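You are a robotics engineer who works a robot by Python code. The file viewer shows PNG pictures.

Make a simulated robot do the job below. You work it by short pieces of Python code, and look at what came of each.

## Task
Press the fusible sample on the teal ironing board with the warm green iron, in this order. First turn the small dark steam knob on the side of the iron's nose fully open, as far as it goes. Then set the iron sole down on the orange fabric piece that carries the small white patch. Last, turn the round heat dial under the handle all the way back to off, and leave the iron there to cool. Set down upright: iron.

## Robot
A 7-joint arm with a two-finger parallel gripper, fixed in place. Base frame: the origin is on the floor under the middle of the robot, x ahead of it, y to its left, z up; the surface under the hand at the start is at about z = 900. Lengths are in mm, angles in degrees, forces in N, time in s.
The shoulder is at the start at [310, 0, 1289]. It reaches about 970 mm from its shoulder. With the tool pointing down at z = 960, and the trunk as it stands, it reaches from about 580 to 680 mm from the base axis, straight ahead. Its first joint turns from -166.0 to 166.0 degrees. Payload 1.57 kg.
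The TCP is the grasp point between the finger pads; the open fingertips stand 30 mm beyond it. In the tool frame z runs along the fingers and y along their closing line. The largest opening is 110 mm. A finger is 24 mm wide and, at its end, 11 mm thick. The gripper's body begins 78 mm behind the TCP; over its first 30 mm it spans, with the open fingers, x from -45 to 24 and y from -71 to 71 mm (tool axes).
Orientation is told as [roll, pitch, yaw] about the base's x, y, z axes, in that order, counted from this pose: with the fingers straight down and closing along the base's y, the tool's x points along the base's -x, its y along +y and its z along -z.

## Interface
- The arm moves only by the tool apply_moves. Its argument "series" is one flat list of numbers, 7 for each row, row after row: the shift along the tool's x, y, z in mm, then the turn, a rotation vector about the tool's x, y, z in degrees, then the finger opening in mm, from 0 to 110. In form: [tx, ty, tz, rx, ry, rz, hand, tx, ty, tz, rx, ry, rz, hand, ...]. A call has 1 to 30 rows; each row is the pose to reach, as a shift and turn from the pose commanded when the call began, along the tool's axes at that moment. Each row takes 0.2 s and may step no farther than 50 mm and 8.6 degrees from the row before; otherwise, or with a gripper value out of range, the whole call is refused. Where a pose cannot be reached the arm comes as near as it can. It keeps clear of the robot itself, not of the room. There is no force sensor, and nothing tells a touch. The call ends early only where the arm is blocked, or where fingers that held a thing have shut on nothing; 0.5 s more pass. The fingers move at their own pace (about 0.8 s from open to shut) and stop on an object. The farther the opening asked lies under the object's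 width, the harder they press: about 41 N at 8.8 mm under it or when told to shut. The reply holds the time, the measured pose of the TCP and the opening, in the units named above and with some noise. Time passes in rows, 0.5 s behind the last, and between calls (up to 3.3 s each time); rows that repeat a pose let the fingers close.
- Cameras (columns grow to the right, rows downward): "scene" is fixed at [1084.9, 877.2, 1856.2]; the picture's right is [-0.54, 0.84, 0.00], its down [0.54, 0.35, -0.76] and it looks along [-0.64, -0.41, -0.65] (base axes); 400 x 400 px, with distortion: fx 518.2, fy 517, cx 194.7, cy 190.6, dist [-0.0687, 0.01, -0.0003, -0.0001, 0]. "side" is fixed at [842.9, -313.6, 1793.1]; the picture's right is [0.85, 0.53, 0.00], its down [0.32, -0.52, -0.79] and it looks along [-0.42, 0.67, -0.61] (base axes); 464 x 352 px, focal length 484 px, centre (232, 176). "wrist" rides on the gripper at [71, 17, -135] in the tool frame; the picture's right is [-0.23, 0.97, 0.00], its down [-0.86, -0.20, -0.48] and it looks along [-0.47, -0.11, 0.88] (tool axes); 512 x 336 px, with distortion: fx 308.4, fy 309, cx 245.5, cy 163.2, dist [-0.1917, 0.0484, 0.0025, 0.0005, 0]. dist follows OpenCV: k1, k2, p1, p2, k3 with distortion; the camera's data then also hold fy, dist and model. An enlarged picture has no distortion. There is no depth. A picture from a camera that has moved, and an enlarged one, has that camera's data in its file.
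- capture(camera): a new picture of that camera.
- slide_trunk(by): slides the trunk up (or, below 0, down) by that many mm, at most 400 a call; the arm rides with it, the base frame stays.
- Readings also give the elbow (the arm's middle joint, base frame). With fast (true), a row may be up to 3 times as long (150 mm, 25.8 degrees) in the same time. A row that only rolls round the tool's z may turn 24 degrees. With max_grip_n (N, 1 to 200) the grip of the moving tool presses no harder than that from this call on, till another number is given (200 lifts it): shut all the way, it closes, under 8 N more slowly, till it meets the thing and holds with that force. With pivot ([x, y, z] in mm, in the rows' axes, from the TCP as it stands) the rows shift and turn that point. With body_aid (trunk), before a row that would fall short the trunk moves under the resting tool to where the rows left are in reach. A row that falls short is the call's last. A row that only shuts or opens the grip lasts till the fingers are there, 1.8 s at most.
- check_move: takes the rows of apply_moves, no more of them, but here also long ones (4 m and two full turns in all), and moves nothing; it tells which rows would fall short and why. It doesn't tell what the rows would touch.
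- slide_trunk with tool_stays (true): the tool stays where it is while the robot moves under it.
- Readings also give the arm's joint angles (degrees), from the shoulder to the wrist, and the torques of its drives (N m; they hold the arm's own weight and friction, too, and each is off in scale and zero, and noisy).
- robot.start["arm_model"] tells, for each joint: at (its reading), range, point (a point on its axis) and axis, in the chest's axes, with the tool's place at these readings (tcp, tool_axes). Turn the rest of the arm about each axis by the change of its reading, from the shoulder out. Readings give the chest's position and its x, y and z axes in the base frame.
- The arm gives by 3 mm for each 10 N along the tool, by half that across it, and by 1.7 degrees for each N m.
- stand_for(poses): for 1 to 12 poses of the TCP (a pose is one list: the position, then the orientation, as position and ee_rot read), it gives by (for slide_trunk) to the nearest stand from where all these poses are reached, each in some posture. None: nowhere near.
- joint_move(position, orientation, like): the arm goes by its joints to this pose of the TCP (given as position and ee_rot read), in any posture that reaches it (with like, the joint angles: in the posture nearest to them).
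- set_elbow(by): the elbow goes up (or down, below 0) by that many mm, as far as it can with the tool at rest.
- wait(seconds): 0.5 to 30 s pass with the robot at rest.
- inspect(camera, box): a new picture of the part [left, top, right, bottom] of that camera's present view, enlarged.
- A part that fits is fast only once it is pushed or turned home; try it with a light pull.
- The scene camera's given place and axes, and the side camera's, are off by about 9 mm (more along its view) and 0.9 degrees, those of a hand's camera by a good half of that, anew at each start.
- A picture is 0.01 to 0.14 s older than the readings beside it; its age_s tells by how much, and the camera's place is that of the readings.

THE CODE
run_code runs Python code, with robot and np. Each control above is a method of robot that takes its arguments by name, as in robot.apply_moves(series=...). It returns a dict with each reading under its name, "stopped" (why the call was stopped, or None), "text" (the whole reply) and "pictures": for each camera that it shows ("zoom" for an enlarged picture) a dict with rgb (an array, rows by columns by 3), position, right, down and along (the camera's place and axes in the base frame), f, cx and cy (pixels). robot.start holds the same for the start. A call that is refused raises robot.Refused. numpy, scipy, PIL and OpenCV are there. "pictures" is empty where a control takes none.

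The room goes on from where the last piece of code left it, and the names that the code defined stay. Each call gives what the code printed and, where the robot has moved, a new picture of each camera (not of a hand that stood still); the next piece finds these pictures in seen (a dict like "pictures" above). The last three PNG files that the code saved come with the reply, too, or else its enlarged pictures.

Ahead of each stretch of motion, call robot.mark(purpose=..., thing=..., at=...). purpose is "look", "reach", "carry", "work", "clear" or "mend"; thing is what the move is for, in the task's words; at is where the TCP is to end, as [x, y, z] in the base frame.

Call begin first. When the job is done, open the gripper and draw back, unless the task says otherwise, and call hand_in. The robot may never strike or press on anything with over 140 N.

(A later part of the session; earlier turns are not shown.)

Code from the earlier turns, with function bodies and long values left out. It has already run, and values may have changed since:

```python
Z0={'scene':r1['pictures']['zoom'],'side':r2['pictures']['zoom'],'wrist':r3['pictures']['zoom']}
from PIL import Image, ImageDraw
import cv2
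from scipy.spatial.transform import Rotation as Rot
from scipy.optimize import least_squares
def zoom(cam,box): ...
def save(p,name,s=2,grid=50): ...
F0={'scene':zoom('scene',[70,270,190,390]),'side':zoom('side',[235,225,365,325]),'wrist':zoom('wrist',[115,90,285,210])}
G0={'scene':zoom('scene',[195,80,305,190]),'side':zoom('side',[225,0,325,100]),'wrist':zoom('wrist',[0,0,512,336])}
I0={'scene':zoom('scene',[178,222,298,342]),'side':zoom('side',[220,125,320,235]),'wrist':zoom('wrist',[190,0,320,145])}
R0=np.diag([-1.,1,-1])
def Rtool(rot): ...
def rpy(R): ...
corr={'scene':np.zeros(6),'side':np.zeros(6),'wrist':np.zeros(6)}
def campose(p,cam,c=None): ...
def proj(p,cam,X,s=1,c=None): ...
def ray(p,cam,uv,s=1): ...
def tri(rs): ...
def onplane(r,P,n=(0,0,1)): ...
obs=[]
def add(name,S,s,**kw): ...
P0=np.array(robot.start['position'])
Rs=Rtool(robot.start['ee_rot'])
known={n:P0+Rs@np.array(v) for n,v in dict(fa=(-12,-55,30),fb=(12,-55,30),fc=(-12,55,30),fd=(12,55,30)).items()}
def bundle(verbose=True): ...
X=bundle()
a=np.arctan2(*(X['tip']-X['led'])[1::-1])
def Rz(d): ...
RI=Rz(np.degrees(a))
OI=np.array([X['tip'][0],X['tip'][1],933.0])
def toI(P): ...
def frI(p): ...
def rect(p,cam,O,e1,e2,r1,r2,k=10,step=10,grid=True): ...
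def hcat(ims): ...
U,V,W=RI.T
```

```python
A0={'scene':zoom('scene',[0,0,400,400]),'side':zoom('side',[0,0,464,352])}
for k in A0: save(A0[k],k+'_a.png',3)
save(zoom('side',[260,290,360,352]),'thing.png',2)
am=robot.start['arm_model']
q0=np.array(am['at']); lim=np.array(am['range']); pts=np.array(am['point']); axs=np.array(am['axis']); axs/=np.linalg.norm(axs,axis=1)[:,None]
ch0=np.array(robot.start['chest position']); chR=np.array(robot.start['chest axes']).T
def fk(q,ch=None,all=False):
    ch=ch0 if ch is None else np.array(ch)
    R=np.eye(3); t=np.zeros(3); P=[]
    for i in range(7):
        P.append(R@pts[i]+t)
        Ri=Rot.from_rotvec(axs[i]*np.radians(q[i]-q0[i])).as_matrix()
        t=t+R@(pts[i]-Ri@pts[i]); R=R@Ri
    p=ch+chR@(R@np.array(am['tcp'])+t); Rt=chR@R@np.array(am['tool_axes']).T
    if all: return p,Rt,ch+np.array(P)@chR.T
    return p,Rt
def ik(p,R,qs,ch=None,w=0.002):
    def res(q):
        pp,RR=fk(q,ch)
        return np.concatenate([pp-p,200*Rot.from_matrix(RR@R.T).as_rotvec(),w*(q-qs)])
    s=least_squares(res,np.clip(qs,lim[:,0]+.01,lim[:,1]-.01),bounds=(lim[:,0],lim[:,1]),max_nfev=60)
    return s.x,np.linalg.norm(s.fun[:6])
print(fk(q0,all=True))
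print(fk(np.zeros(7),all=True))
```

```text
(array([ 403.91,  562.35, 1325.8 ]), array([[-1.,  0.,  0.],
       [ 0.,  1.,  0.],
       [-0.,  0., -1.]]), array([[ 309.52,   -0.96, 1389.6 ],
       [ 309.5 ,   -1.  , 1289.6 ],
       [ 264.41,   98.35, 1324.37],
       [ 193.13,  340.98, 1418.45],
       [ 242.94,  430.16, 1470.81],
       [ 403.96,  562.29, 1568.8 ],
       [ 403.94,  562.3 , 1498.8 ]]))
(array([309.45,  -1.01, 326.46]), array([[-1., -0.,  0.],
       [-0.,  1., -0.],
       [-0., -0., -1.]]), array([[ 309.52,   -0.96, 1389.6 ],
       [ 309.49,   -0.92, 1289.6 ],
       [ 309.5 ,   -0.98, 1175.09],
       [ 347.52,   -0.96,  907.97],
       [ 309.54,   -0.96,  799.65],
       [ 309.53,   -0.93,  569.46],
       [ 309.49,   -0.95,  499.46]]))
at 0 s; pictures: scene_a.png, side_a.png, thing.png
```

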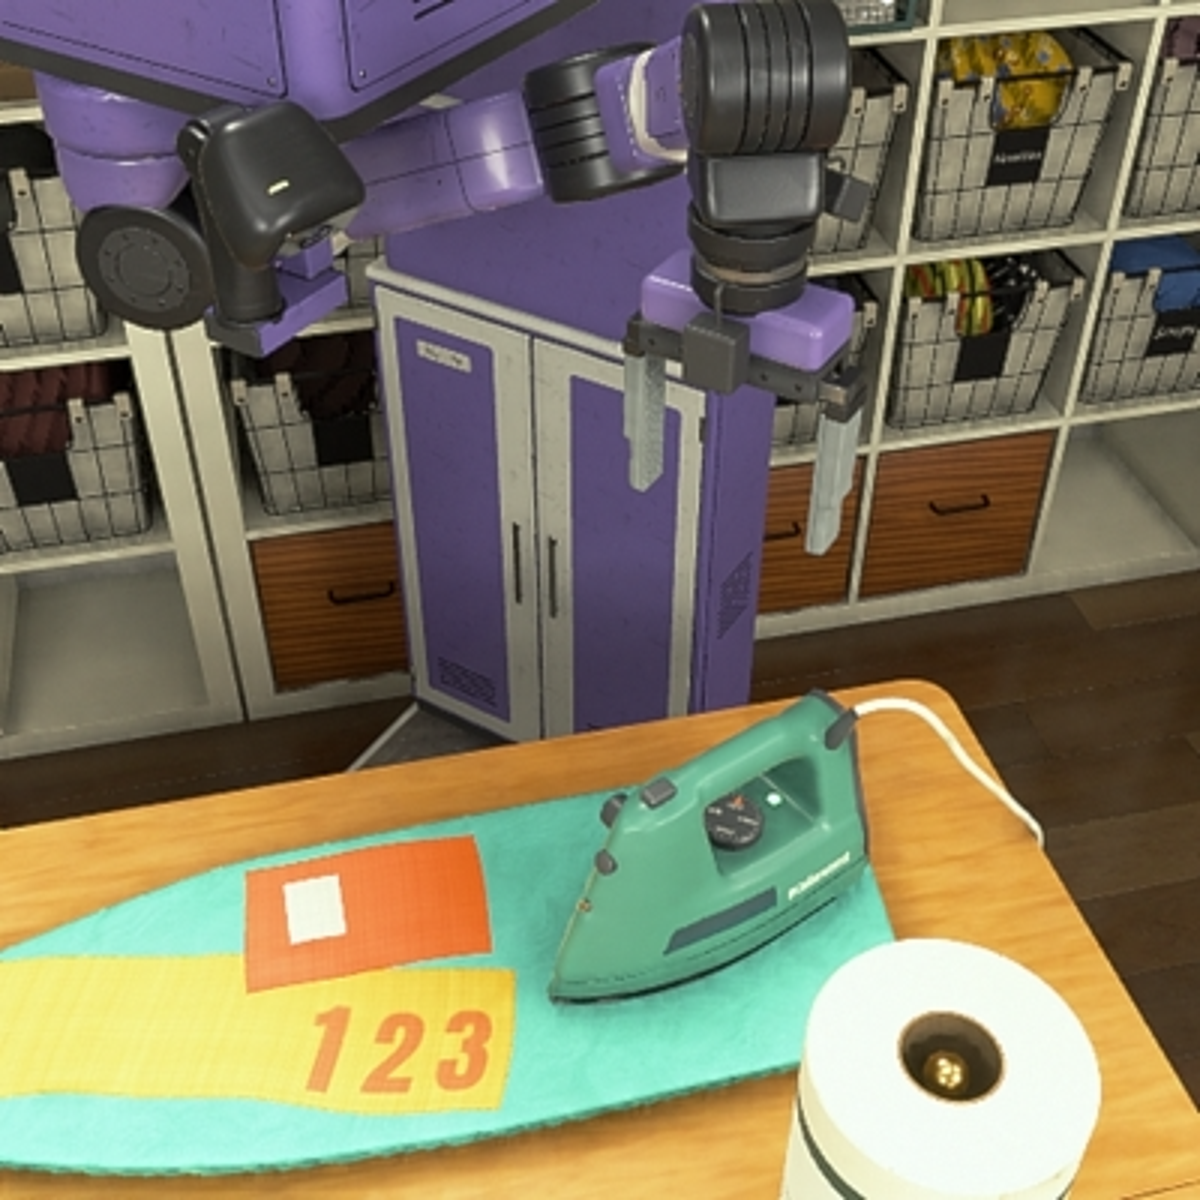

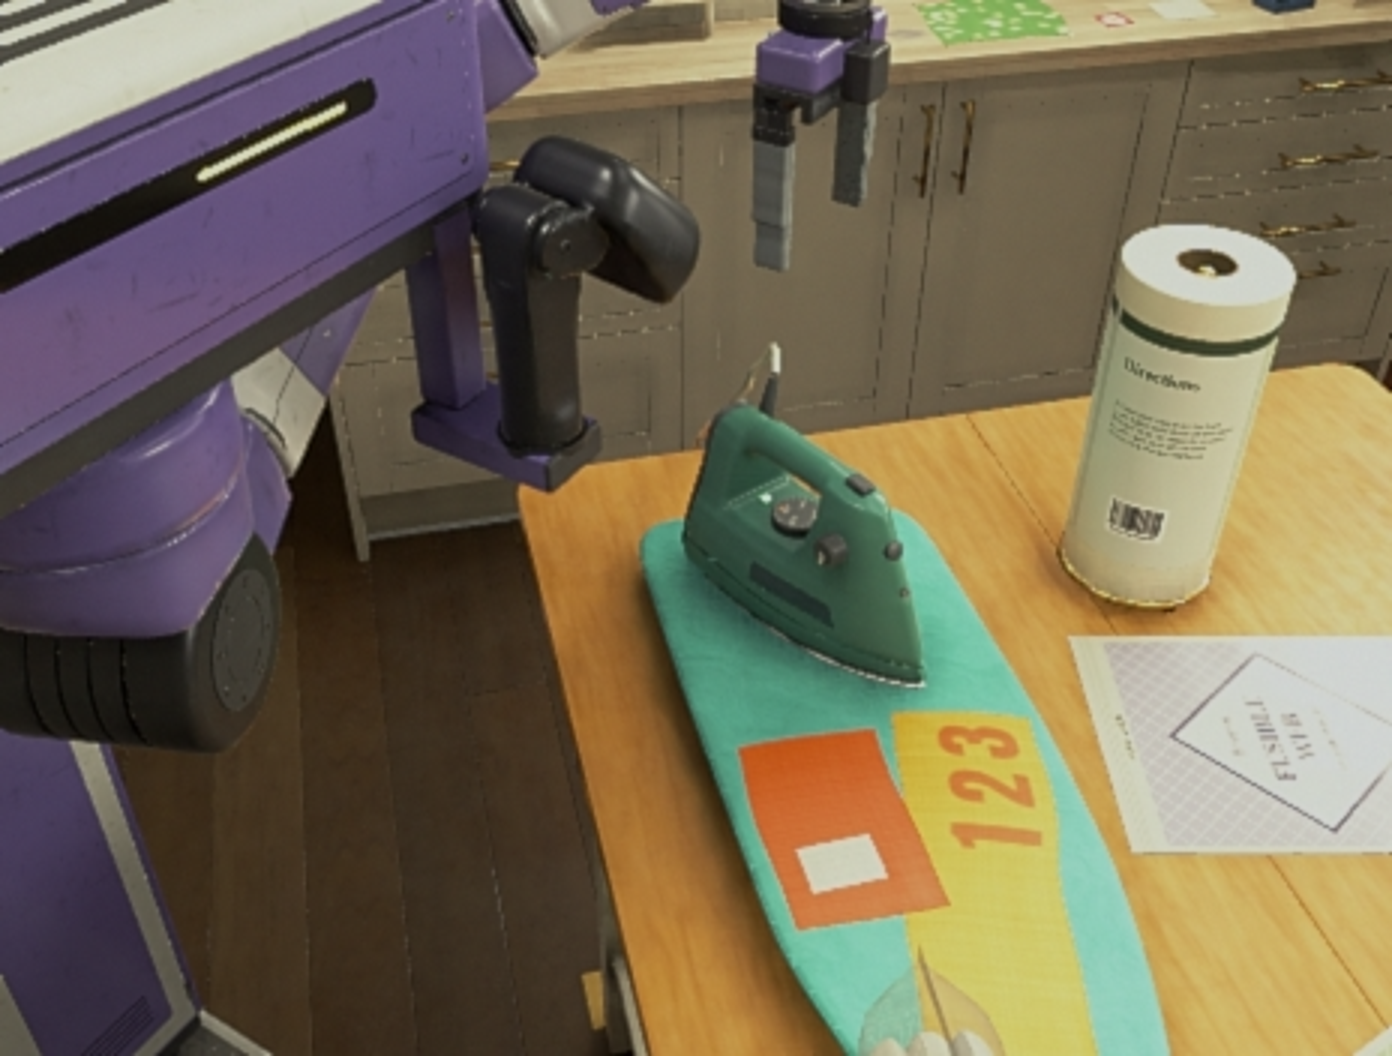

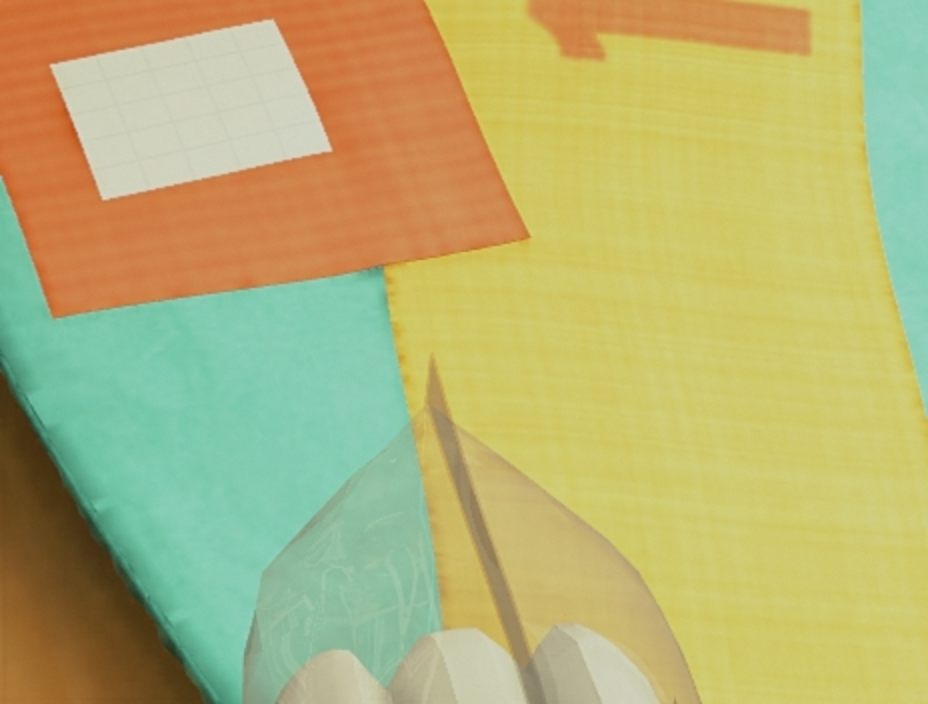

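```python
K=frI([-86,-42.3,112]); print('knob face',K)
r=ray(A0['side'],'side',(921,945),3)
for z in (933,1000,1100): 
    P=onplane(r,(0,0,z)); print(P,proj(A0['scene'],'scene',P,3))
print('roll top',tri([ray(A0['side'],'side',(1207,262),3),ray(A0['scene'],'scene',(951,1056),3)]))
print('head bracket',tri([ray(A0['side'],'side',(553,491),3),ray(A0['scene'],'scene',(260,358),3)]))
def Rknob(roll,tilt=0):
    # tool z along +V, tool x up at roll 0
    R=np.array([W,np.cross(V,W),V]).T
    return Rot.from_rotvec(-U*np.radians(tilt)).as_matrix()@R@Rz(roll)
rng=np.random.default_rng(0)
def family(p,R,ch=None,n=40):
    out=[]
    for i in range(n):
        qs=rng.uniform(lim[:,0],lim[:,1]) if i else q0
        q,e=ik(p,R,qs,ch)
        if e<1: out.append(np.concatenate([q,fk(q,ch,True)[2][3]]))
    return np.array(out)
pk=K-V*18
f=family(pk,Rknob(0)); print(f[np.argsort(f[:,7])].round(0))
```

```text
knob face [ 455.99  513.05 1045.  ]
[654.85 292.33 933.  ] [207.97 964.09]
[ 669.14  244.98 1000.  ] [128.42 891.03]
[ 690.45  174.3  1100.  ] [  0.28 773.36]
roll top (array([ 642.57,  810.46, 1222.94]), [0.29, 0.29])
head bracket (array([ 427.24,  206.89, 1295.26]), [2.14, 2.14])
[[  28.  -62.  -56.  131.   45.  -58.   86.   37.  180. 1090.]
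 [-154.   59.  123.  131.   45.  -56.   89.   39.  168. 1077.]
 [  25.  -57.  -57.  131. -136.   54.  -89.   41.  158. 1067.]
 [-157.   56.  122.  131. -136.   53.  -87.   44.  149. 1057.]
 [  44.  -81.  -47.  131. -136.   77. -114.   59.  276. 1201.]
 [  17.  -48.  -60.  131. -140.   46.  -77.   62.  110. 1018.]
 [  16.  -46.  -60.  131. -140.   44.  -74.   67.  102. 1011.]
 [  47.  -84.  -45.  131.   43.  -81.   62.   72.  293. 1223.]
 [  47.  -84.  -45.  131.   43.  -81.   62.   72.  293. 1223.]
 [-129.   87.  138.  131.   42.  -84.   58.   89.  309. 1244.]
 [-126.   90.  141.  131.   40.  -87.   54.  104.  322. 1261.]
 [-118.   96.  147.  131.   37.  -94.   46.  149.  347. 1299.]
 [  -7.  -24.  -55.  131. -164.   31.  -34.  168.   12.  933.]
 [  -7.  -24.  -55.  131. -164.   31.  -34.  168.   12.  933.]
 [  -7.  -24.  -55.  131. -164.   31.  -34.  168.   12.  933.]
 [  -9.  -23.  -54.  131.   14.  -30.  149.  176.    8.  930.]
 [ 164.   20.  129.  131.    8.  -30.  158.  197.   -2.  923.]
 [ 164.   20.  129.  131.    8.  -30.  158.  197.   -2.  923.]
 [ 164.   20.  129.  131.    8.  -30.  158.  197.   -2.  923.]
 [ -31.  -15.  -41.  131.   -2.  -29.  172.  233.  -17.  914.]
 [ 149.   15.  140.  131.   -2.  -29.  172.  233.  -17.  914.]
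 [ -72.  -11.   -6.  131.  -18.  -31. -166.  294.  -35.  908.]
 [-110.  -13.   26.  131.  -27.  -34. -151.  342.  -42.  910.]
 [-127.  -15.   40.  131.  148.   37.   37.  372.  -45.  914.]
 [  30.   24. -125.  131.  140.   45.   53.  443.  -42.  932.]
 [-150.  -24.   55.  131.  140.   45.   53.  443.  -42.  933.]
 [  29.   24. -125.  131.  140.   45.   53.  445.  -41.  933.]
 [  -3.   57. -123.  131.  -45.  -74.  -91.  618.   46. 1066.]
 [ 164.  -74.   51.  131.  141.   90.  106.  648.  127. 1162.]]
at 0 s; pictures: none, as the robot has not moved
```

```python
from scipy.spatial.transform import Slerp
from math import comb
cmd={'p':P0.copy(),'R':Rs.copy(),'g':110.}
last=robot.start
def rows_of(path):
    out=[]
    for p,R,g in path:
        out+=list(cmd['R'].T@(np.array(p)-cmd['p']))+list(np.degrees(Rot.from_matrix(cmd['R'].T@R).as_rotvec()))+[g]
    return [float(x) for x in out]
def steps(path):
    pp,RR=cmd['p'],cmd['R']; o=[]
    for p,R,g in path:
        o.append((np.linalg.norm(p-pp),np.degrees(Rot.from_matrix(RR.T@R).magnitude()))); pp,RR=p,R
    return np.array(o).max(0)
def check(path):
    print('rows',len(path),'max step',steps(path)); print(robot.check_move(series=rows_of(path))['text'])
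def go(path,**kw):
    global last
    r=robot.apply_moves(series=rows_of(path),**kw); last=r
    print(r['text'])
    if r['stopped']:
        cmd['p']=np.array(r['position']); cmd['R']=Rtool(r['ee_rot'])
    else:
        cmd['p'],cmd['R']=np.array(path[-1][0]),path[-1][1]
    cmd['g']=path[-1][2]
    print('err',np.array(r['position'])-cmd['p'],np.degrees(Rot.from_matrix(cmd['R'].T@Rtool(r['ee_rot'])).as_rotvec()))
    return r
def ease(n,a=0.25):
    t=np.linspace(0,1,1001); v=np.minimum(1,np.minimum(t,1-t)/a); s=np.cumsum(v); s/=s[-1]
    return np.interp(np.arange(1,n+1)/n,t,s)
def bez(P,s):
    P=np.array(P,float); m=len(P)-1; t=np.linspace(0,1,401)
    C=sum(comb(m,i)*((1-t)**(m-i)*t**i)[:,None]*P[i] for i in range(m+1))
    L=np.r_[0,np.cumsum(np.linalg.norm(np.diff(C,axis=0),axis=1))]
    if L[-1]<1e-6: return np.repeat(P[:1],len(s),0)
    return np.array([np.interp(s,L/L[-1],C[:,k]) for k in range(3)]).T
def curve(ctrl,R1,g1,n,rs=(0,1),gs=(0,1),start=None,a=0.25):
    p0,Ra,g0=start or (cmd['p'],cmd['R'],cmd['g'])
    s=ease(n,a); C=bez([p0]+list(ctrl),s); sl=Slerp([0,1],Rot.from_matrix([Ra,R1]))
    f=lambda x,r: float(np.clip((x-r[0])/(r[1]-r[0]),0,1))
    return [(C[i],sl(f(s[i],rs)).as_matrix(),g0+(g1-g0)*f(s[i],gs)) for i in range(n)]
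def simq(path,every=2):
    q=np.array(last['joint angles']); ch=last['chest position']
    for i,(p,R,g) in enumerate(path):
        q,e=ik(p,R,q,ch,w=0.02)
        if i%every==every-1 or i==len(path)-1: print(i,q.round(0),round(e,1),'elbow',fk(q,ch,True)[2][3].round(0),'tipI',toI(p+R[:,2]*30).round(0),round(g))
pre=K-V*(30+35)
path=curve([pre-V*50+W*110,pre],Rknob(0),46,24)
check(path); simq(path)
```

```text
rows 24 max step [17.66  7.38]
would fall short: row 13, 14, 15, 16, 17, 18, 19, 20, 21, 22, 23, 24 (row 13: the arm would meet the robot's body; short by 4.0 mm and 2.0 degrees; another posture of the arm reaches the last pose; with body_aid the robot looks for a place from which the rows are in reach)
1 [-115.  107.   69.   72.  -99. -114.   40.] 0.0 elbow [ 188.  340. 1415.] tipI [-152.  -15.  356.] 109
3 [-118.  107.   69.   82.  -97. -112.   39.] 0.0 elbow [ 171.  335. 1411.] tipI [-149.  -24.  343.] 105
5 [-122.  106.   70.   97.  -91. -108.   39.] 0.0 elbow [ 149.  327. 1406.] tipI [-144.  -39.  322.] 99
7 [-125.  105.   73.  113.  -83. -105.   39.] 0.0 elbow [ 130.  319. 1400.] tipI [-138.  -54.  296.] 92
9 [-127.  105.   77.  127.  -72. -103.   38.] 0.0 elbow [ 118.  314. 1395.] tipI [-130.  -67.  270.] 85
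11 [-128.  105.   85.  139.  -57. -102.   36.] 0.0 elbow [ 114.  313. 1390.] tipI [-122.  -78.  244.] 78
13 [-126.  104.   98.  147.  -38. -103.   36.] 1.9 elbow [ 121.  321. 1379.] tipI [-113.  -87.  216.] 71
15 [-121.  100.  114.  147.  -16. -108.   39.] 22.5 elbow [ 147.  342. 1344.] tipI [-104.  -92.  187.] 64
17 [-114.  103.  139.  147.    9. -109.   33.] 12.4 elbow [ 179.  355. 1349.] tipI [-96. -91. 157.] 57
19 [-117.   99.  147.  144.   28. -106.   43.] 0.0 elbow [ 155.  349. 1316.] tipI [-90. -85. 132.] 51
21 [-124.   93.  147.  139.   41.  -98.   52.] 0.0 elbow [ 114.  329. 1276.] tipI [-87. -80. 117.] 47
23 [-126.   91.  147.  137.   44.  -95.   54.] 0.0 elbow [ 104.  322. 1265.] tipI [-86. -77. 112.] 46
at 0 s; pictures: scene, wrist, side
```

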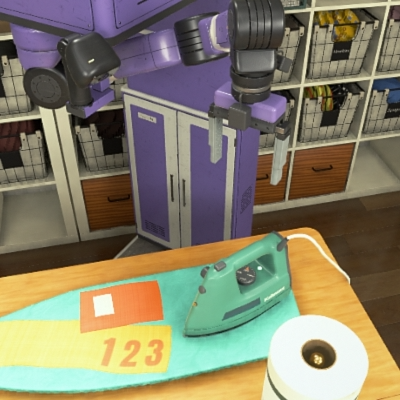

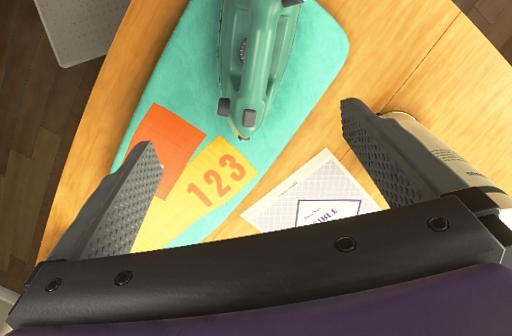

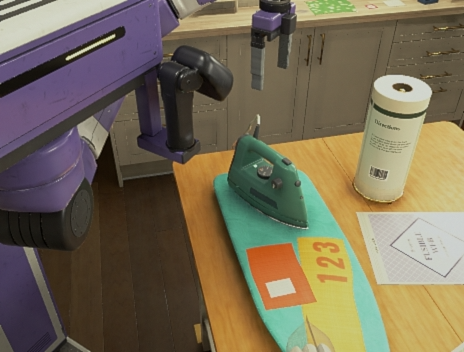

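```python
def sm(x): x=np.clip(x,0,1); return x*x*(3-2*x)
def approach(n=28,pe=0.7,rs=0.1,roll=0,gap=35):
    tip0=cmd['p']+cmd['R'][:,2]*30; tip1=K-V*gap
    t=np.arange(1,n+1)/n
    C=bez([tip0,tip1-V*25+W*130,tip1],1-(1-sm(t))**(1/pe**2))
    sl=Slerp([0,1],Rot.from_matrix([cmd['R'],Rknob(roll)]))
    m=int(round(n*rs)); sr=np.r_[np.zeros(m),ease(n-m,0.25)]
    out=[]
    for i in range(n):
        R=sl(min(1,sr[i])).as_matrix(); out.append((C[i]-R[:,2]*30,R,110+(46-110)*sm(t[i]/0.6)))
    return out
path=approach(30,0.6,0.2); check(path); simq(path)
```

```text
rows 30 max step [21.65  7.38]
every row is in reach
1 [-115.  107.   69.   72. -101. -115.   38.] 0.0 elbow [ 189.  342. 1412.] tipI [-149.  -18.  353.] 108
3 [-117.  105.   69.   78. -101. -113.   34.] 0.0 elbow [ 175.  341. 1399.] tipI [-138.  -31.  333.] 102
5 [-119.  102.   69.   86. -102. -111.   29.] 0.0 elbow [ 160.  340. 1381.] tipI [-125.  -48.  304.] 93
7 [-121.   99.   71.   95. -100. -108.   25.] 0.0 elbow [ 147.  339. 1362.] tipI [-111.  -64.  268.] 83
9 [-122.   97.   74.  105.  -94. -105.   23.] 0.0 elbow [ 141.  339. 1348.] tipI [-100.  -76.  229.] 73
11 [-122.   96.   79.  115.  -84. -103.   22.] 0.0 elbow [ 142.  340. 1340.] tipI [-93. -82. 194.] 63
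13 [-121.   97.   86.  125.  -72. -101.   23.] 0.0 elbow [ 148.  343. 1337.] tipI [-89. -83. 164.] 54
15 [-119.   98.   95.  132.  -58. -101.   22.] 0.0 elbow [ 157.  348. 1337.] tipI [-87. -82. 142.] 48
17 [-117.   99.  106.  138.  -43. -102.   23.] 0.0 elbow [ 170.  353. 1338.] tipI [-86. -80. 127.] 46
19 [-114.  100.  118.  142.  -26. -104.   23.] 0.0 elbow [ 184.  358. 1339.] tipI [-86. -78. 118.] 46
21 [-111.  101.  131.  144.   -9. -106.   25.] 0.0 elbow [ 200.  363. 1339.] tipI [-86. -78. 114.] 46
23 [-108.  102.  145.  143.    8. -109.   27.] 0.0 elbow [ 216.  368. 1337.] tipI [-86. -77. 113.] 46
25 [-117.   95.  147.  140.   29. -105.   44.] 0.0 elbow [ 156.  351. 1294.] tipI [-86. -77. 112.] 46
27 [-124.   92.  147.  138.   41.  -98.   52.] 0.0 elbow [ 115.  329. 1271.] tipI [-86. -77. 112.] 46
29 [-126.   91.  147.  137.   44.  -95.   54.] 0.0 elbow [ 104.  322. 1265.] tipI [-86. -77. 112.] 46
at 0 s; pictures: scene, wrist, side
```

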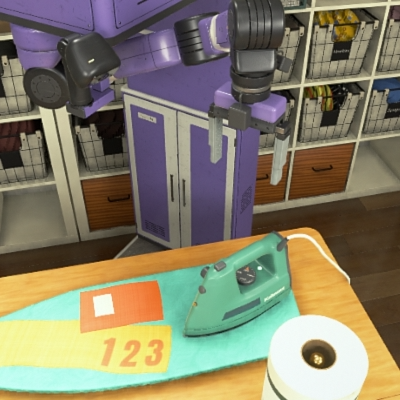

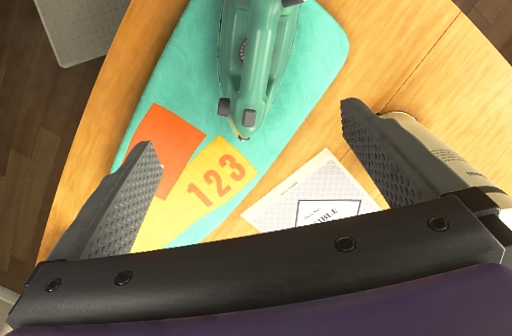

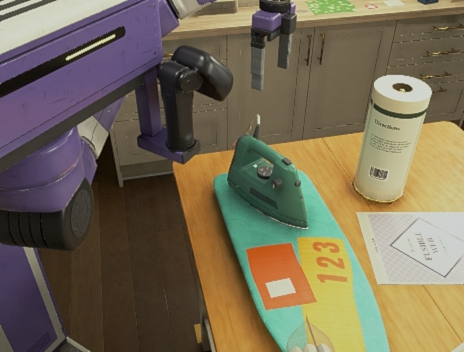

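```python
robot.mark(purpose='reach',thing='small dark steam knob',at=(K-V*22).tolist())
r=go(path)
W1=zoom('wrist',[160,60,340,200]); save(W1,'w1.png',2)
S1=zoom('side',[210,150,320,250]); save(S1,'s1.png',2)
C1=zoom('scene',[130,200,250,320]); save(C1,'c1.png',2)
```

```text
time: 7.0
position: [431.2, 451.3, 1045.6]
ee_rot: [5.5, 89.7, -105.6]
gripper_width: 45.0
joint angles: [-127.3, 90.5, 146.1, 138.3, 44.8, -94.1, 55.8]
joint torques: [-0.71, 17.47, -4.45, 1.29, 1.35, -0.79, 0.07]
elbow: [96.8, 318.1, 1261.7]
joints allow a turn about the tool's z of: [110.0, -260.0]
trunk travel left (down, up): [-464.0, 146.0]
chest position: [309.7, 0.3, 1289.1]
chest axes: [[1.0, 0.0, -0.0001], [0.0, 1.0, -0.001], [0.0001, 0.001, 1.0]]
err [-1.37 -1.12  0.6 ] [ 0.02 -0.3  -0.03]
at 7 s; pictures: scene, wrist, side, w1.png, s1.png, c1.png
```

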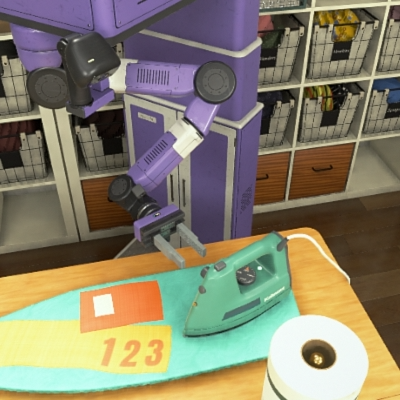

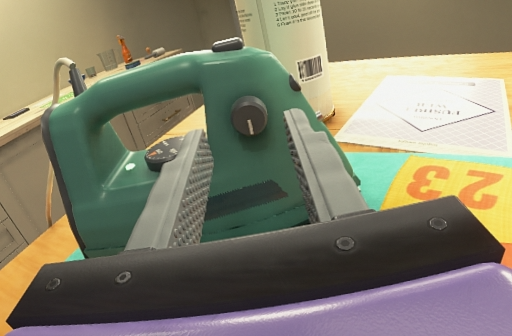

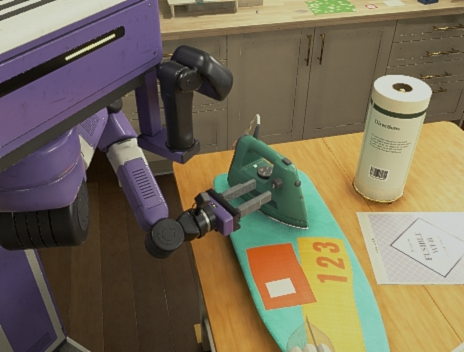

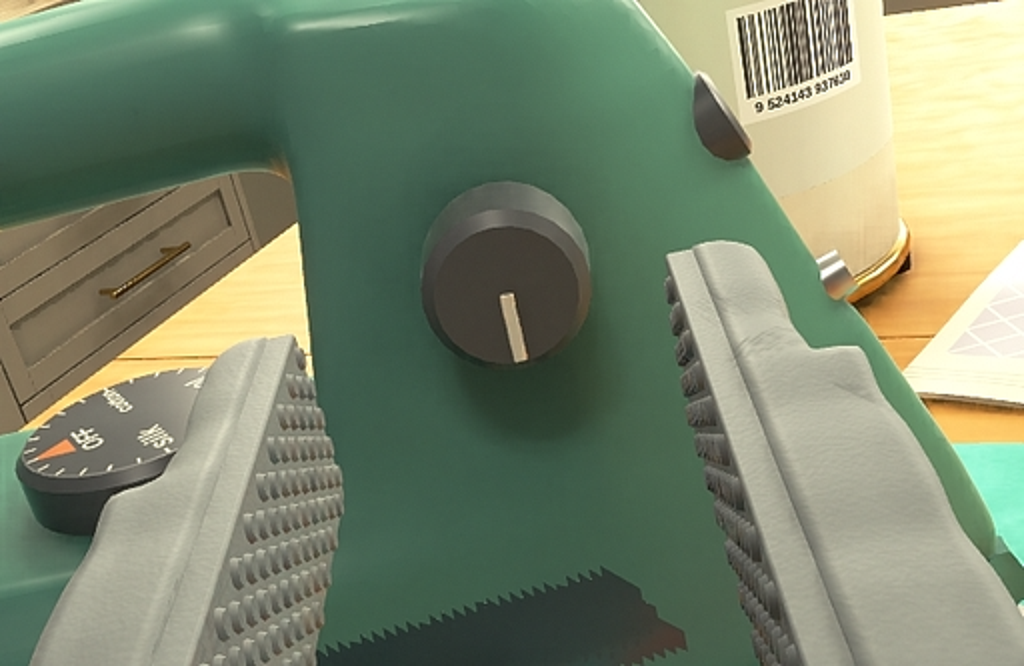

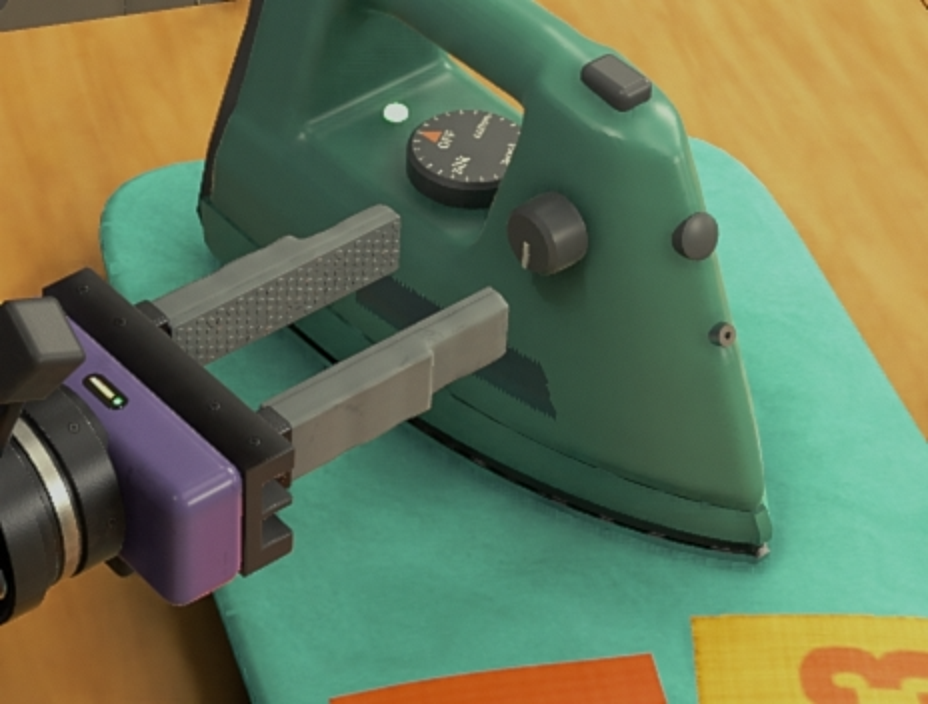

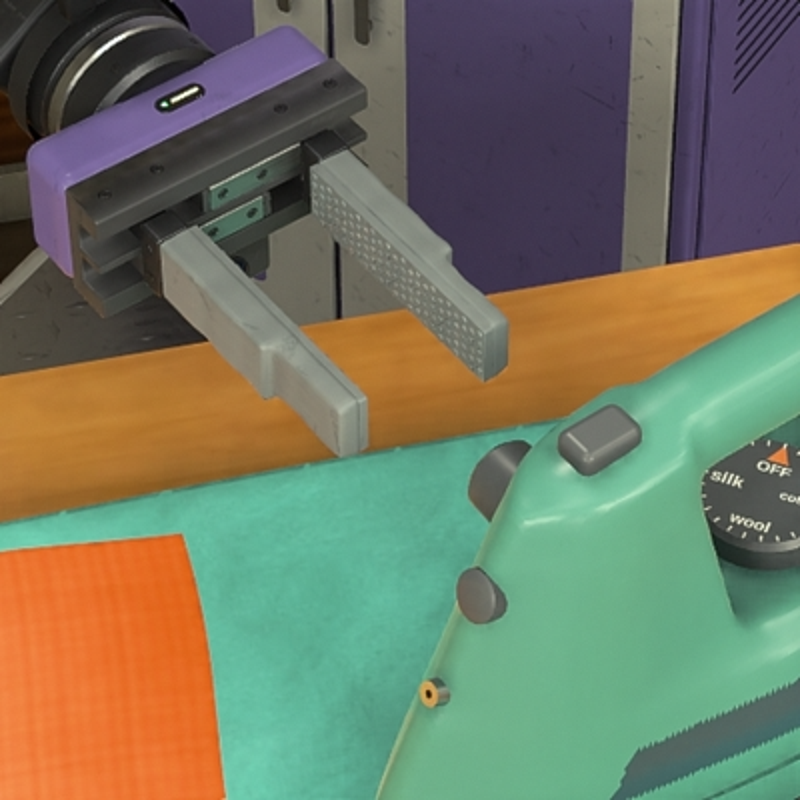

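```python
P1=np.array(last['position']); R1=Rtool(last['ee_rot'])
known.update({n:P1+R1@np.array(v) for n,v in dict(ga=(-12,-22.5,30),gb=(12,-22.5,30),gc=(-12,22.5,30),gd=(12,22.5,30)).items()})
N1={'wrist':W1,'side':S1,'scene':C1}
for n in ('ga','gb','gc','gd'): print(n,[proj(N1[c],c,known[n],2).round(0) for c in N1])
add('gb',N1,2,wrist=(295,336),side=(400,214),scene=(487,334)); add('ga',N1,2,side=(400,265),scene=(486,381))
add('gd',N1,2,wrist=(667,254),scene=(368,398)); add('gc',N1,2,scene=(368,445))
add('kmark',N1,2,wrist=(513.5,328)); add('tri',N1,2,wrist=(36,459))
X=bundle(False)
a=np.arctan2(*(X['tip']-X['led'])[1::-1]); print(np.degrees(a))
zb=np.mean([X[n][2] for n in ('oA','oB','oD','y1','y2')]); print(zb)
RI=Rz(np.degrees(a)); OI=np.array([X['tip'][0],X['tip'][1],zb-0.3]); U,V,W=RI.T
for n in ['btn','cord','kmark','led','noz','tri']: print(n,X[n],toI(X[n]))
print('tcp',toI(P1))
hcat([rect(p,c,frI([0,-42.3,0]),U,W,(-115,-55),(80,140)) for p,c in ((W1,'wrist'),(Z0['side'],'side'))]).save('knob.png')
W1b=zoom('wrist',[30,20,370,260])
rect(W1b,'wrist',frI([0,0,0]),U,W,(-300,10),(-10,200),k=4,step=20).save('mid.png')
```

```text
ga [array([356., 493.]), array([400., 275.]), array([482., 390.])]
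gb [array([305., 328.]), array([403., 221.]), array([482., 338.])]
gc [array([693., 426.]), array([486., 344.]), array([369., 453.])]
gd [array([663., 252.]), array([490., 289.]), array([369., 401.])]
{'scene': array([ 8.18, -0.53,  0.79,  0.67,  0.5 ,  0.63]), 'side': array([-3.2 ,  6.56,  2.27, -0.38,  0.47,  0.12]), 'wrist': array([-3.48,  0.32,  1.49,  0.12,  0.41, -0.44])}
-20.957513670553723
930.0394680403349
btn [ 465.33  555.67 1091.59] [-93.44   0.06 161.85]
cord [ 338.98  640.68 1102.59] [-241.85   34.26  172.85]
kmark [ 456.43  513.07 1037.56] [-86.52 -42.9  107.82]
led [ 359.57  596.11 1007.03] [-206.67   -0.     77.29]
noz [ 525.82  532.39 1017.74] [-28.63  -0.04  88.  ]
tri [ 379.63  576.89 1018.27] [-181.07  -10.77   88.53]
tcp [ -87.99 -109.61  115.86]
at 7 s; pictures: knob.png, mid.png
```

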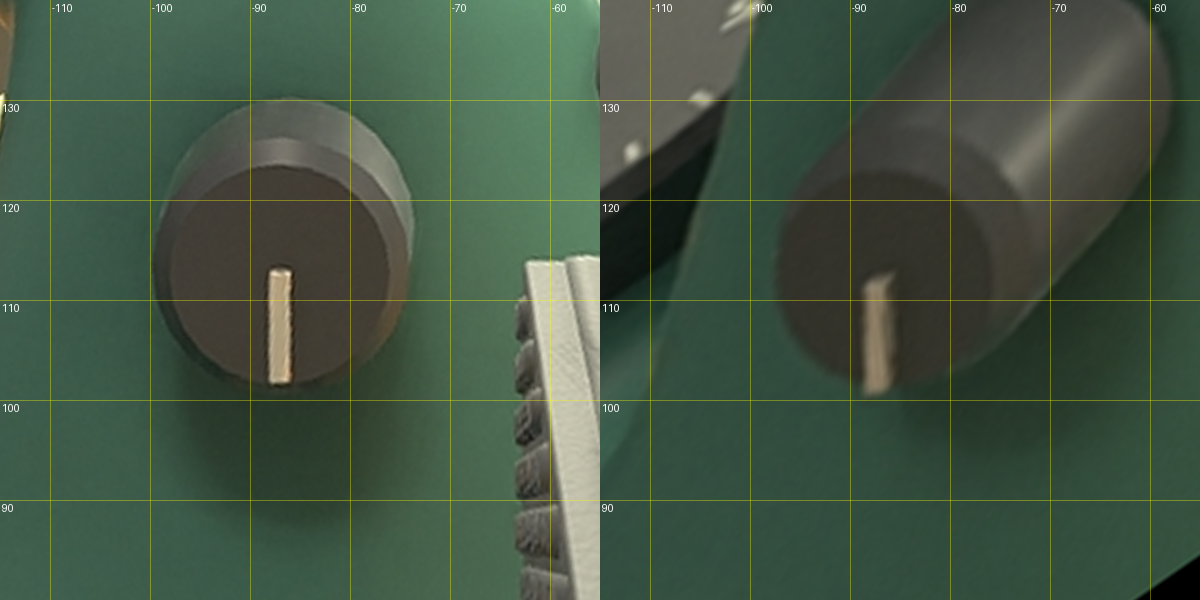

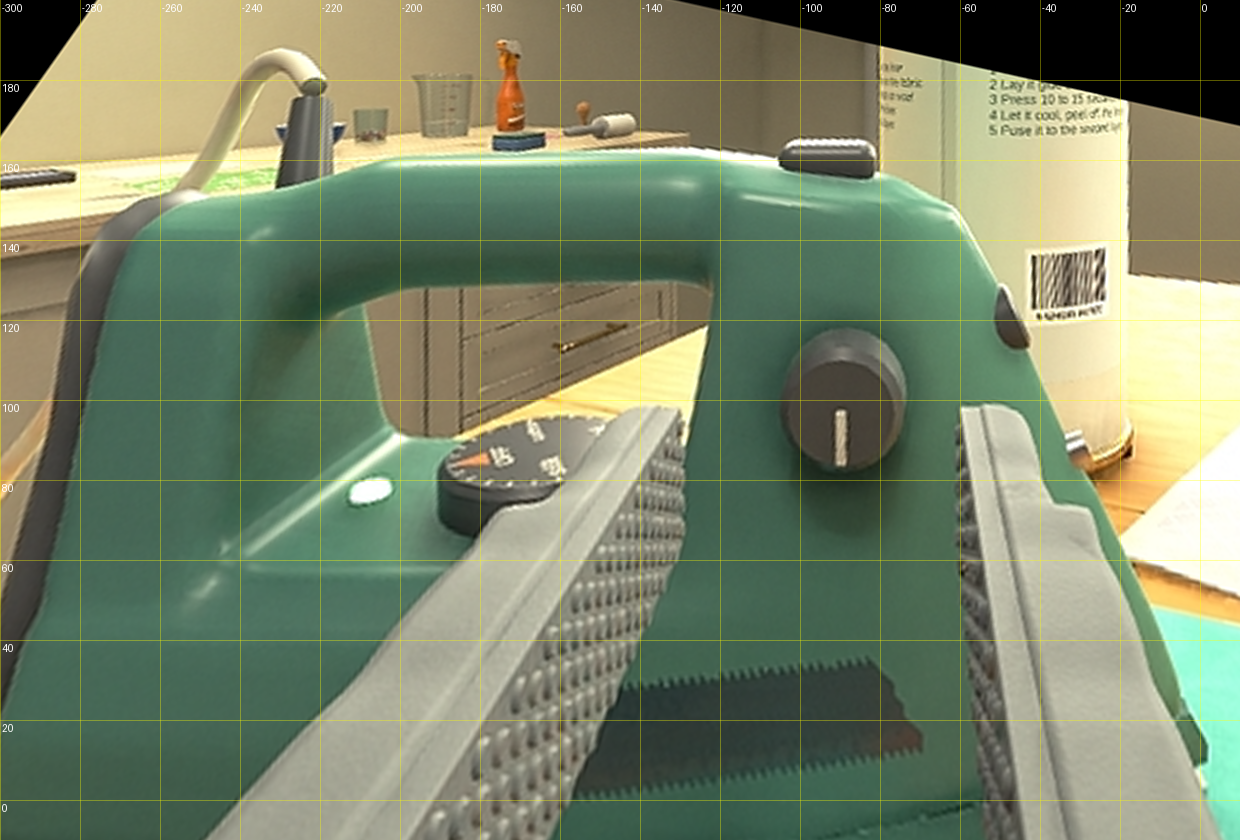

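```python
K=frI([-86.9,-42.3,112.4]); off=np.array([1.0,0.8,-0.5])
pk=K-V*(30-8.3)
path=curve([pk+off],Rknob(0),38,7)
check(path)
robot.mark(purpose='reach',thing='small dark steam knob',at=pk.tolist())
r=go(path)
print('tcp',toI(r['position']))
W2=zoom('wrist',[170,85,330,205]); save(W2,'w1.png',2)
S2=zoom('side',[240,155,310,210]); save(S2,'s1.png',2)
D=zoom('side',[362,112,422,162]); save(D,'c1.png',2)
```

```text
rows 7 max step [8.63 0.03]
every row is in reach
time: 8.7
position: [450.0, 494.7, 1043.0]
ee_rot: [-105.0, 89.6, 143.9]
gripper_width: 38.0
joint angles: [-130.1, 86.3, 137.9, 131.8, 42.5, -84.5, 59.5]
joint torques: [-0.21, 17.72, -5.11, 1.03, 1.39, -0.91, 0.12]
elbow: [86.4, 305.9, 1237.2]
joints allow a turn about the tool's z of: [120.0, -270.0]
trunk travel left (down, up): [-464.0, 146.0]
chest position: [309.7, 0.4, 1288.9]
chest axes: [[1.0, 0.0, -0.0001], [0.0, 1.0, -0.0011], [0.0001, 0.0011, 1.0]]
err [0.47 0.4  1.36] [-0.14  0.1   0.39]
tcp [-85.96 -62.36 113.26]
at 9 s; pictures: scene, wrist, side, w1.png, s1.png, c1.png
```

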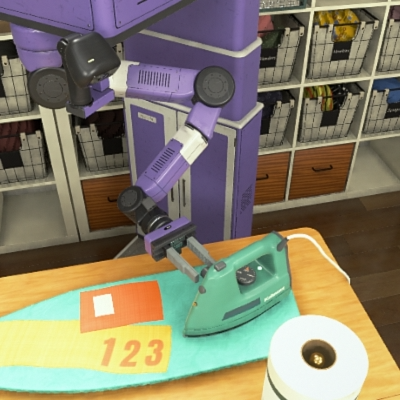

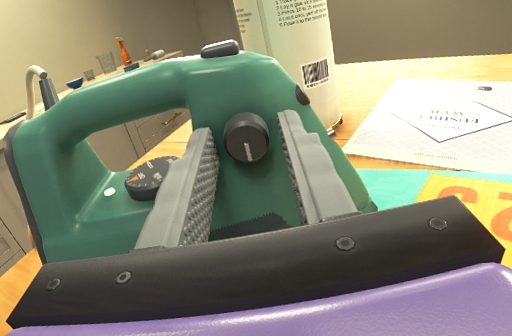

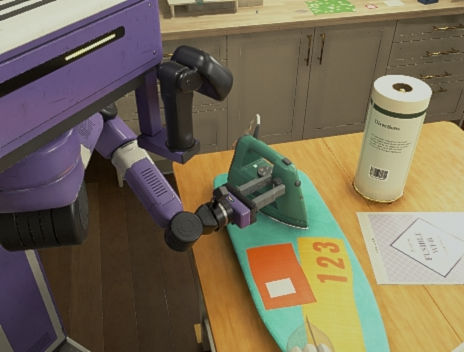

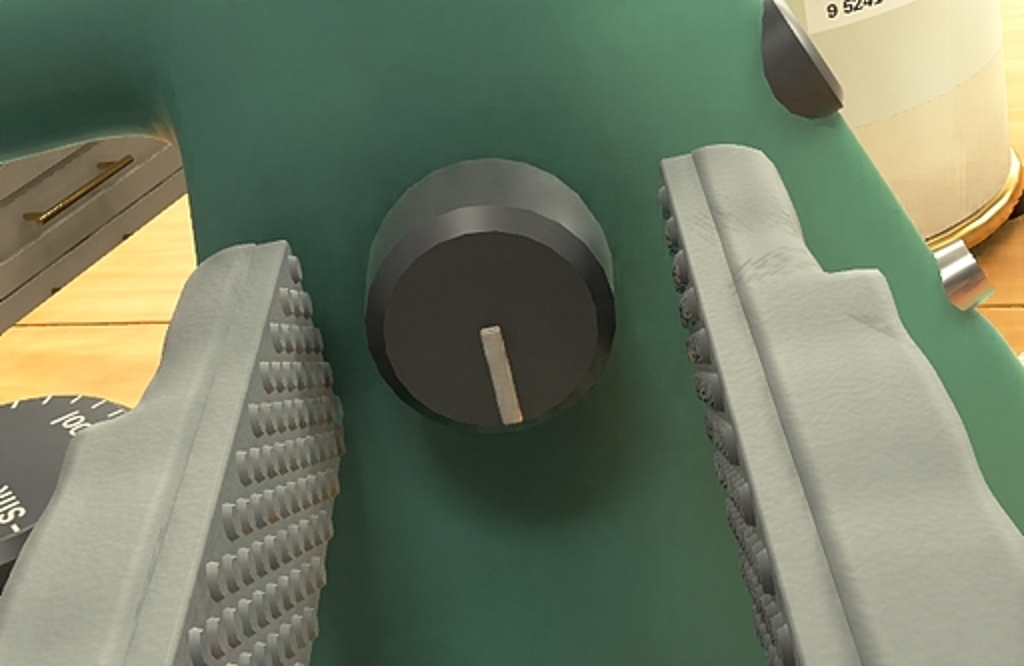

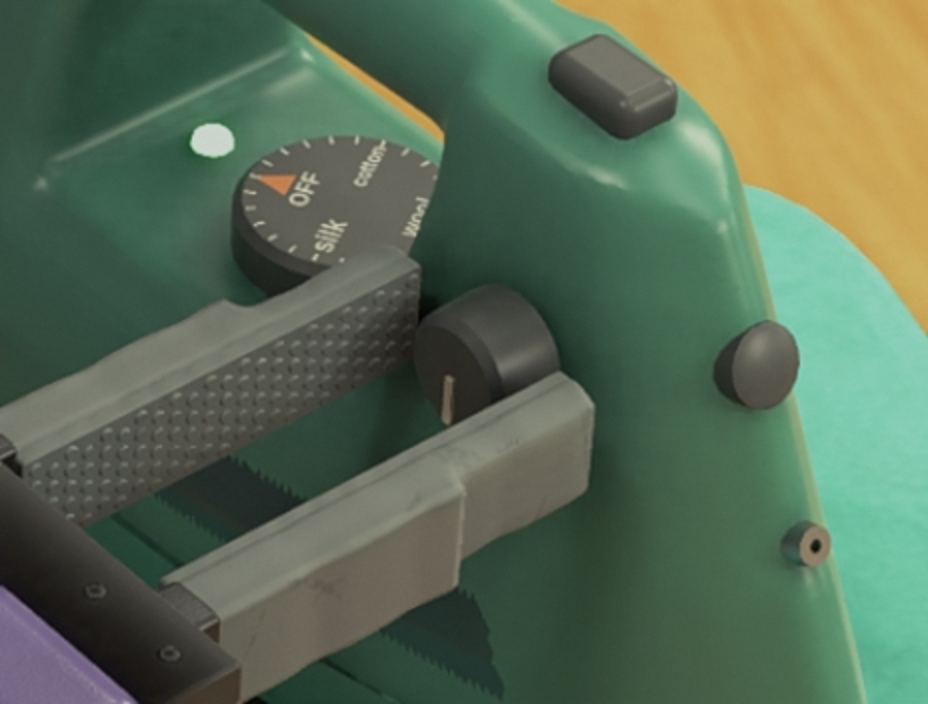

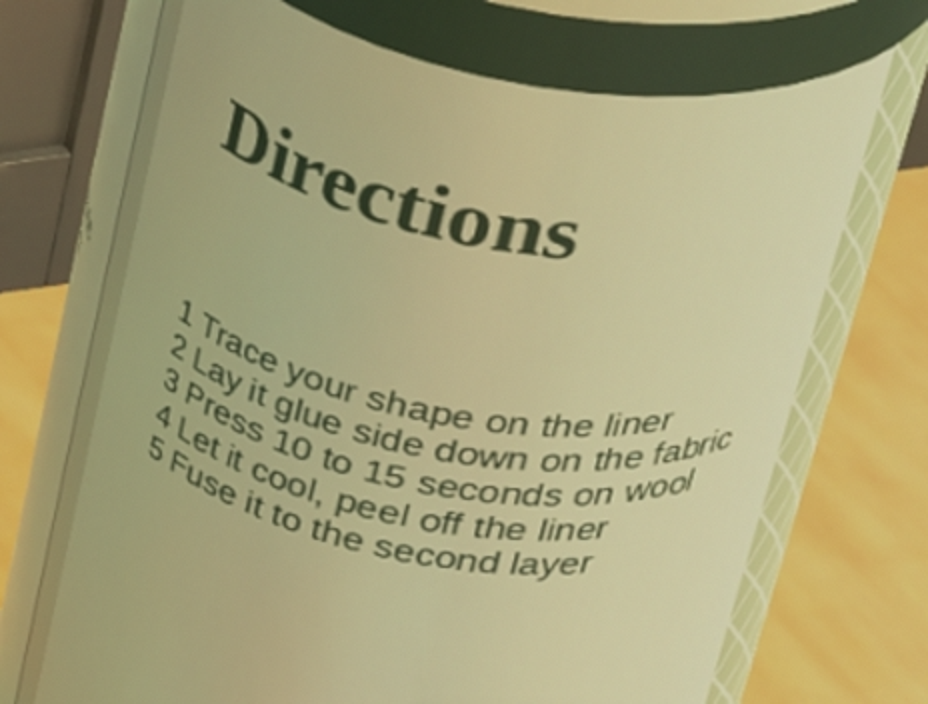

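```python
P2=np.array(last['position']); R2=Rtool(last['ee_rot'])
c=onplane(ray(W2,'wrist',(490.5,329),2),K,V); print(toI(c),(c-P2)@R2)
Xm,e=tri([ray(W2,'wrist',(512,422),2),ray(S2,'side',(447,423),2)]); print(toI(Xm),e,(Xm-P2)@R2)
hcat([rect(p,c,frI([0,-42.3,0]),U,W,(-115,-55),(80,140)) for p,c in ((W2,'wrist'),(S2,'side'))]).save('knob.png')
```

```text
[-85.94 -42.3  113.05] [-0.25 -0.04 20.05]
[-85.91 -43.62 102.69] [0.13, 0.13] [-10.61   0.07  18.72]
at 9 s; pictures: knob.png
```

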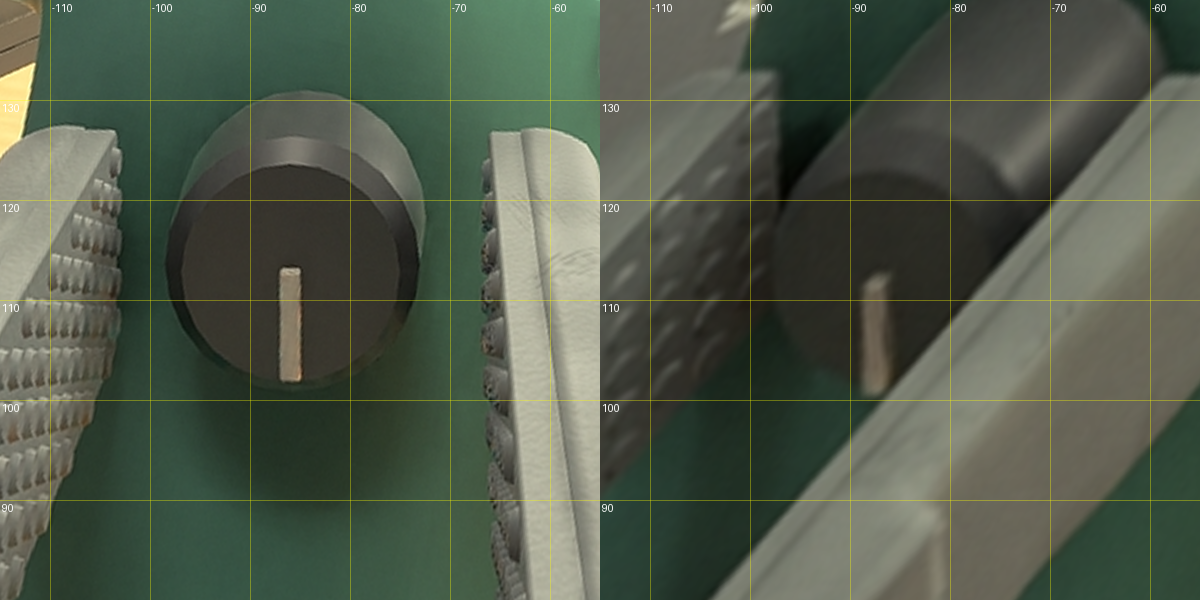

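```python
pk=cmd['p']-V*1.2-U*0.4-W*0.3
robot.mark(purpose='work',thing='small dark steam knob',at=pk.tolist())
r=go([(pk,Rknob(0),0)]*5+[(pk,Rknob(-x),0) for x in (3,9,17,25,31,35)],max_grip_n=10)
def knobview():
    global W2,S2
    W2=zoom('wrist',[170,85,330,205]); S2=zoom('side',[240,155,310,210])
    hcat([rect(p,c,frI([0,-42.3,0]),U,W,(-115,-55),(80,140)) for p,c in ((W2,'wrist'),(S2,'side'))]).save('knob.png')
    Cn=zoom('scene',[178,222,298,342])
    hcat([Image.fromarray(Cn['rgb']),Image.fromarray((Cn['rgb']//2+I0['scene']['rgb']//2))]).resize((1200,600)).save('c1.png')
    save(W2,'w1.png',1)
    print('tcp',toI(last['position']))
knobview()
```

```text
time: 11.3
position: [448.4, 491.5, 1043.8]
ee_rot: [90.3, 55.3, -20.9]
gripper_width: 26.5
joint angles: [-138.3, 78.4, 132.6, 132.0, 45.1, -75.9, 33.5]
joint torques: [-2.07, 16.89, -5.0, 0.63, 0.92, -1.08, 0.0]
elbow: [56.1, 263.7, 1185.0]
joints allow a turn about the tool's z of: [160.0, -240.0]
trunk travel left (down, up): [-464.0, 146.0]
chest position: [310.8, 0.8, 1287.7]
chest axes: [[1.0, 0.0, -0.0001], [0.0, 1.0, -0.0009], [0.0001, 0.0009, 1.0]]
err [-0.33 -1.82  2.46] [-0.25  0.03  0.3 ]
tcp [-86.31 -65.92 114.06]
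at 11 s; pictures: scene, wrist, side, knob.png, c1.png, w1.png
```

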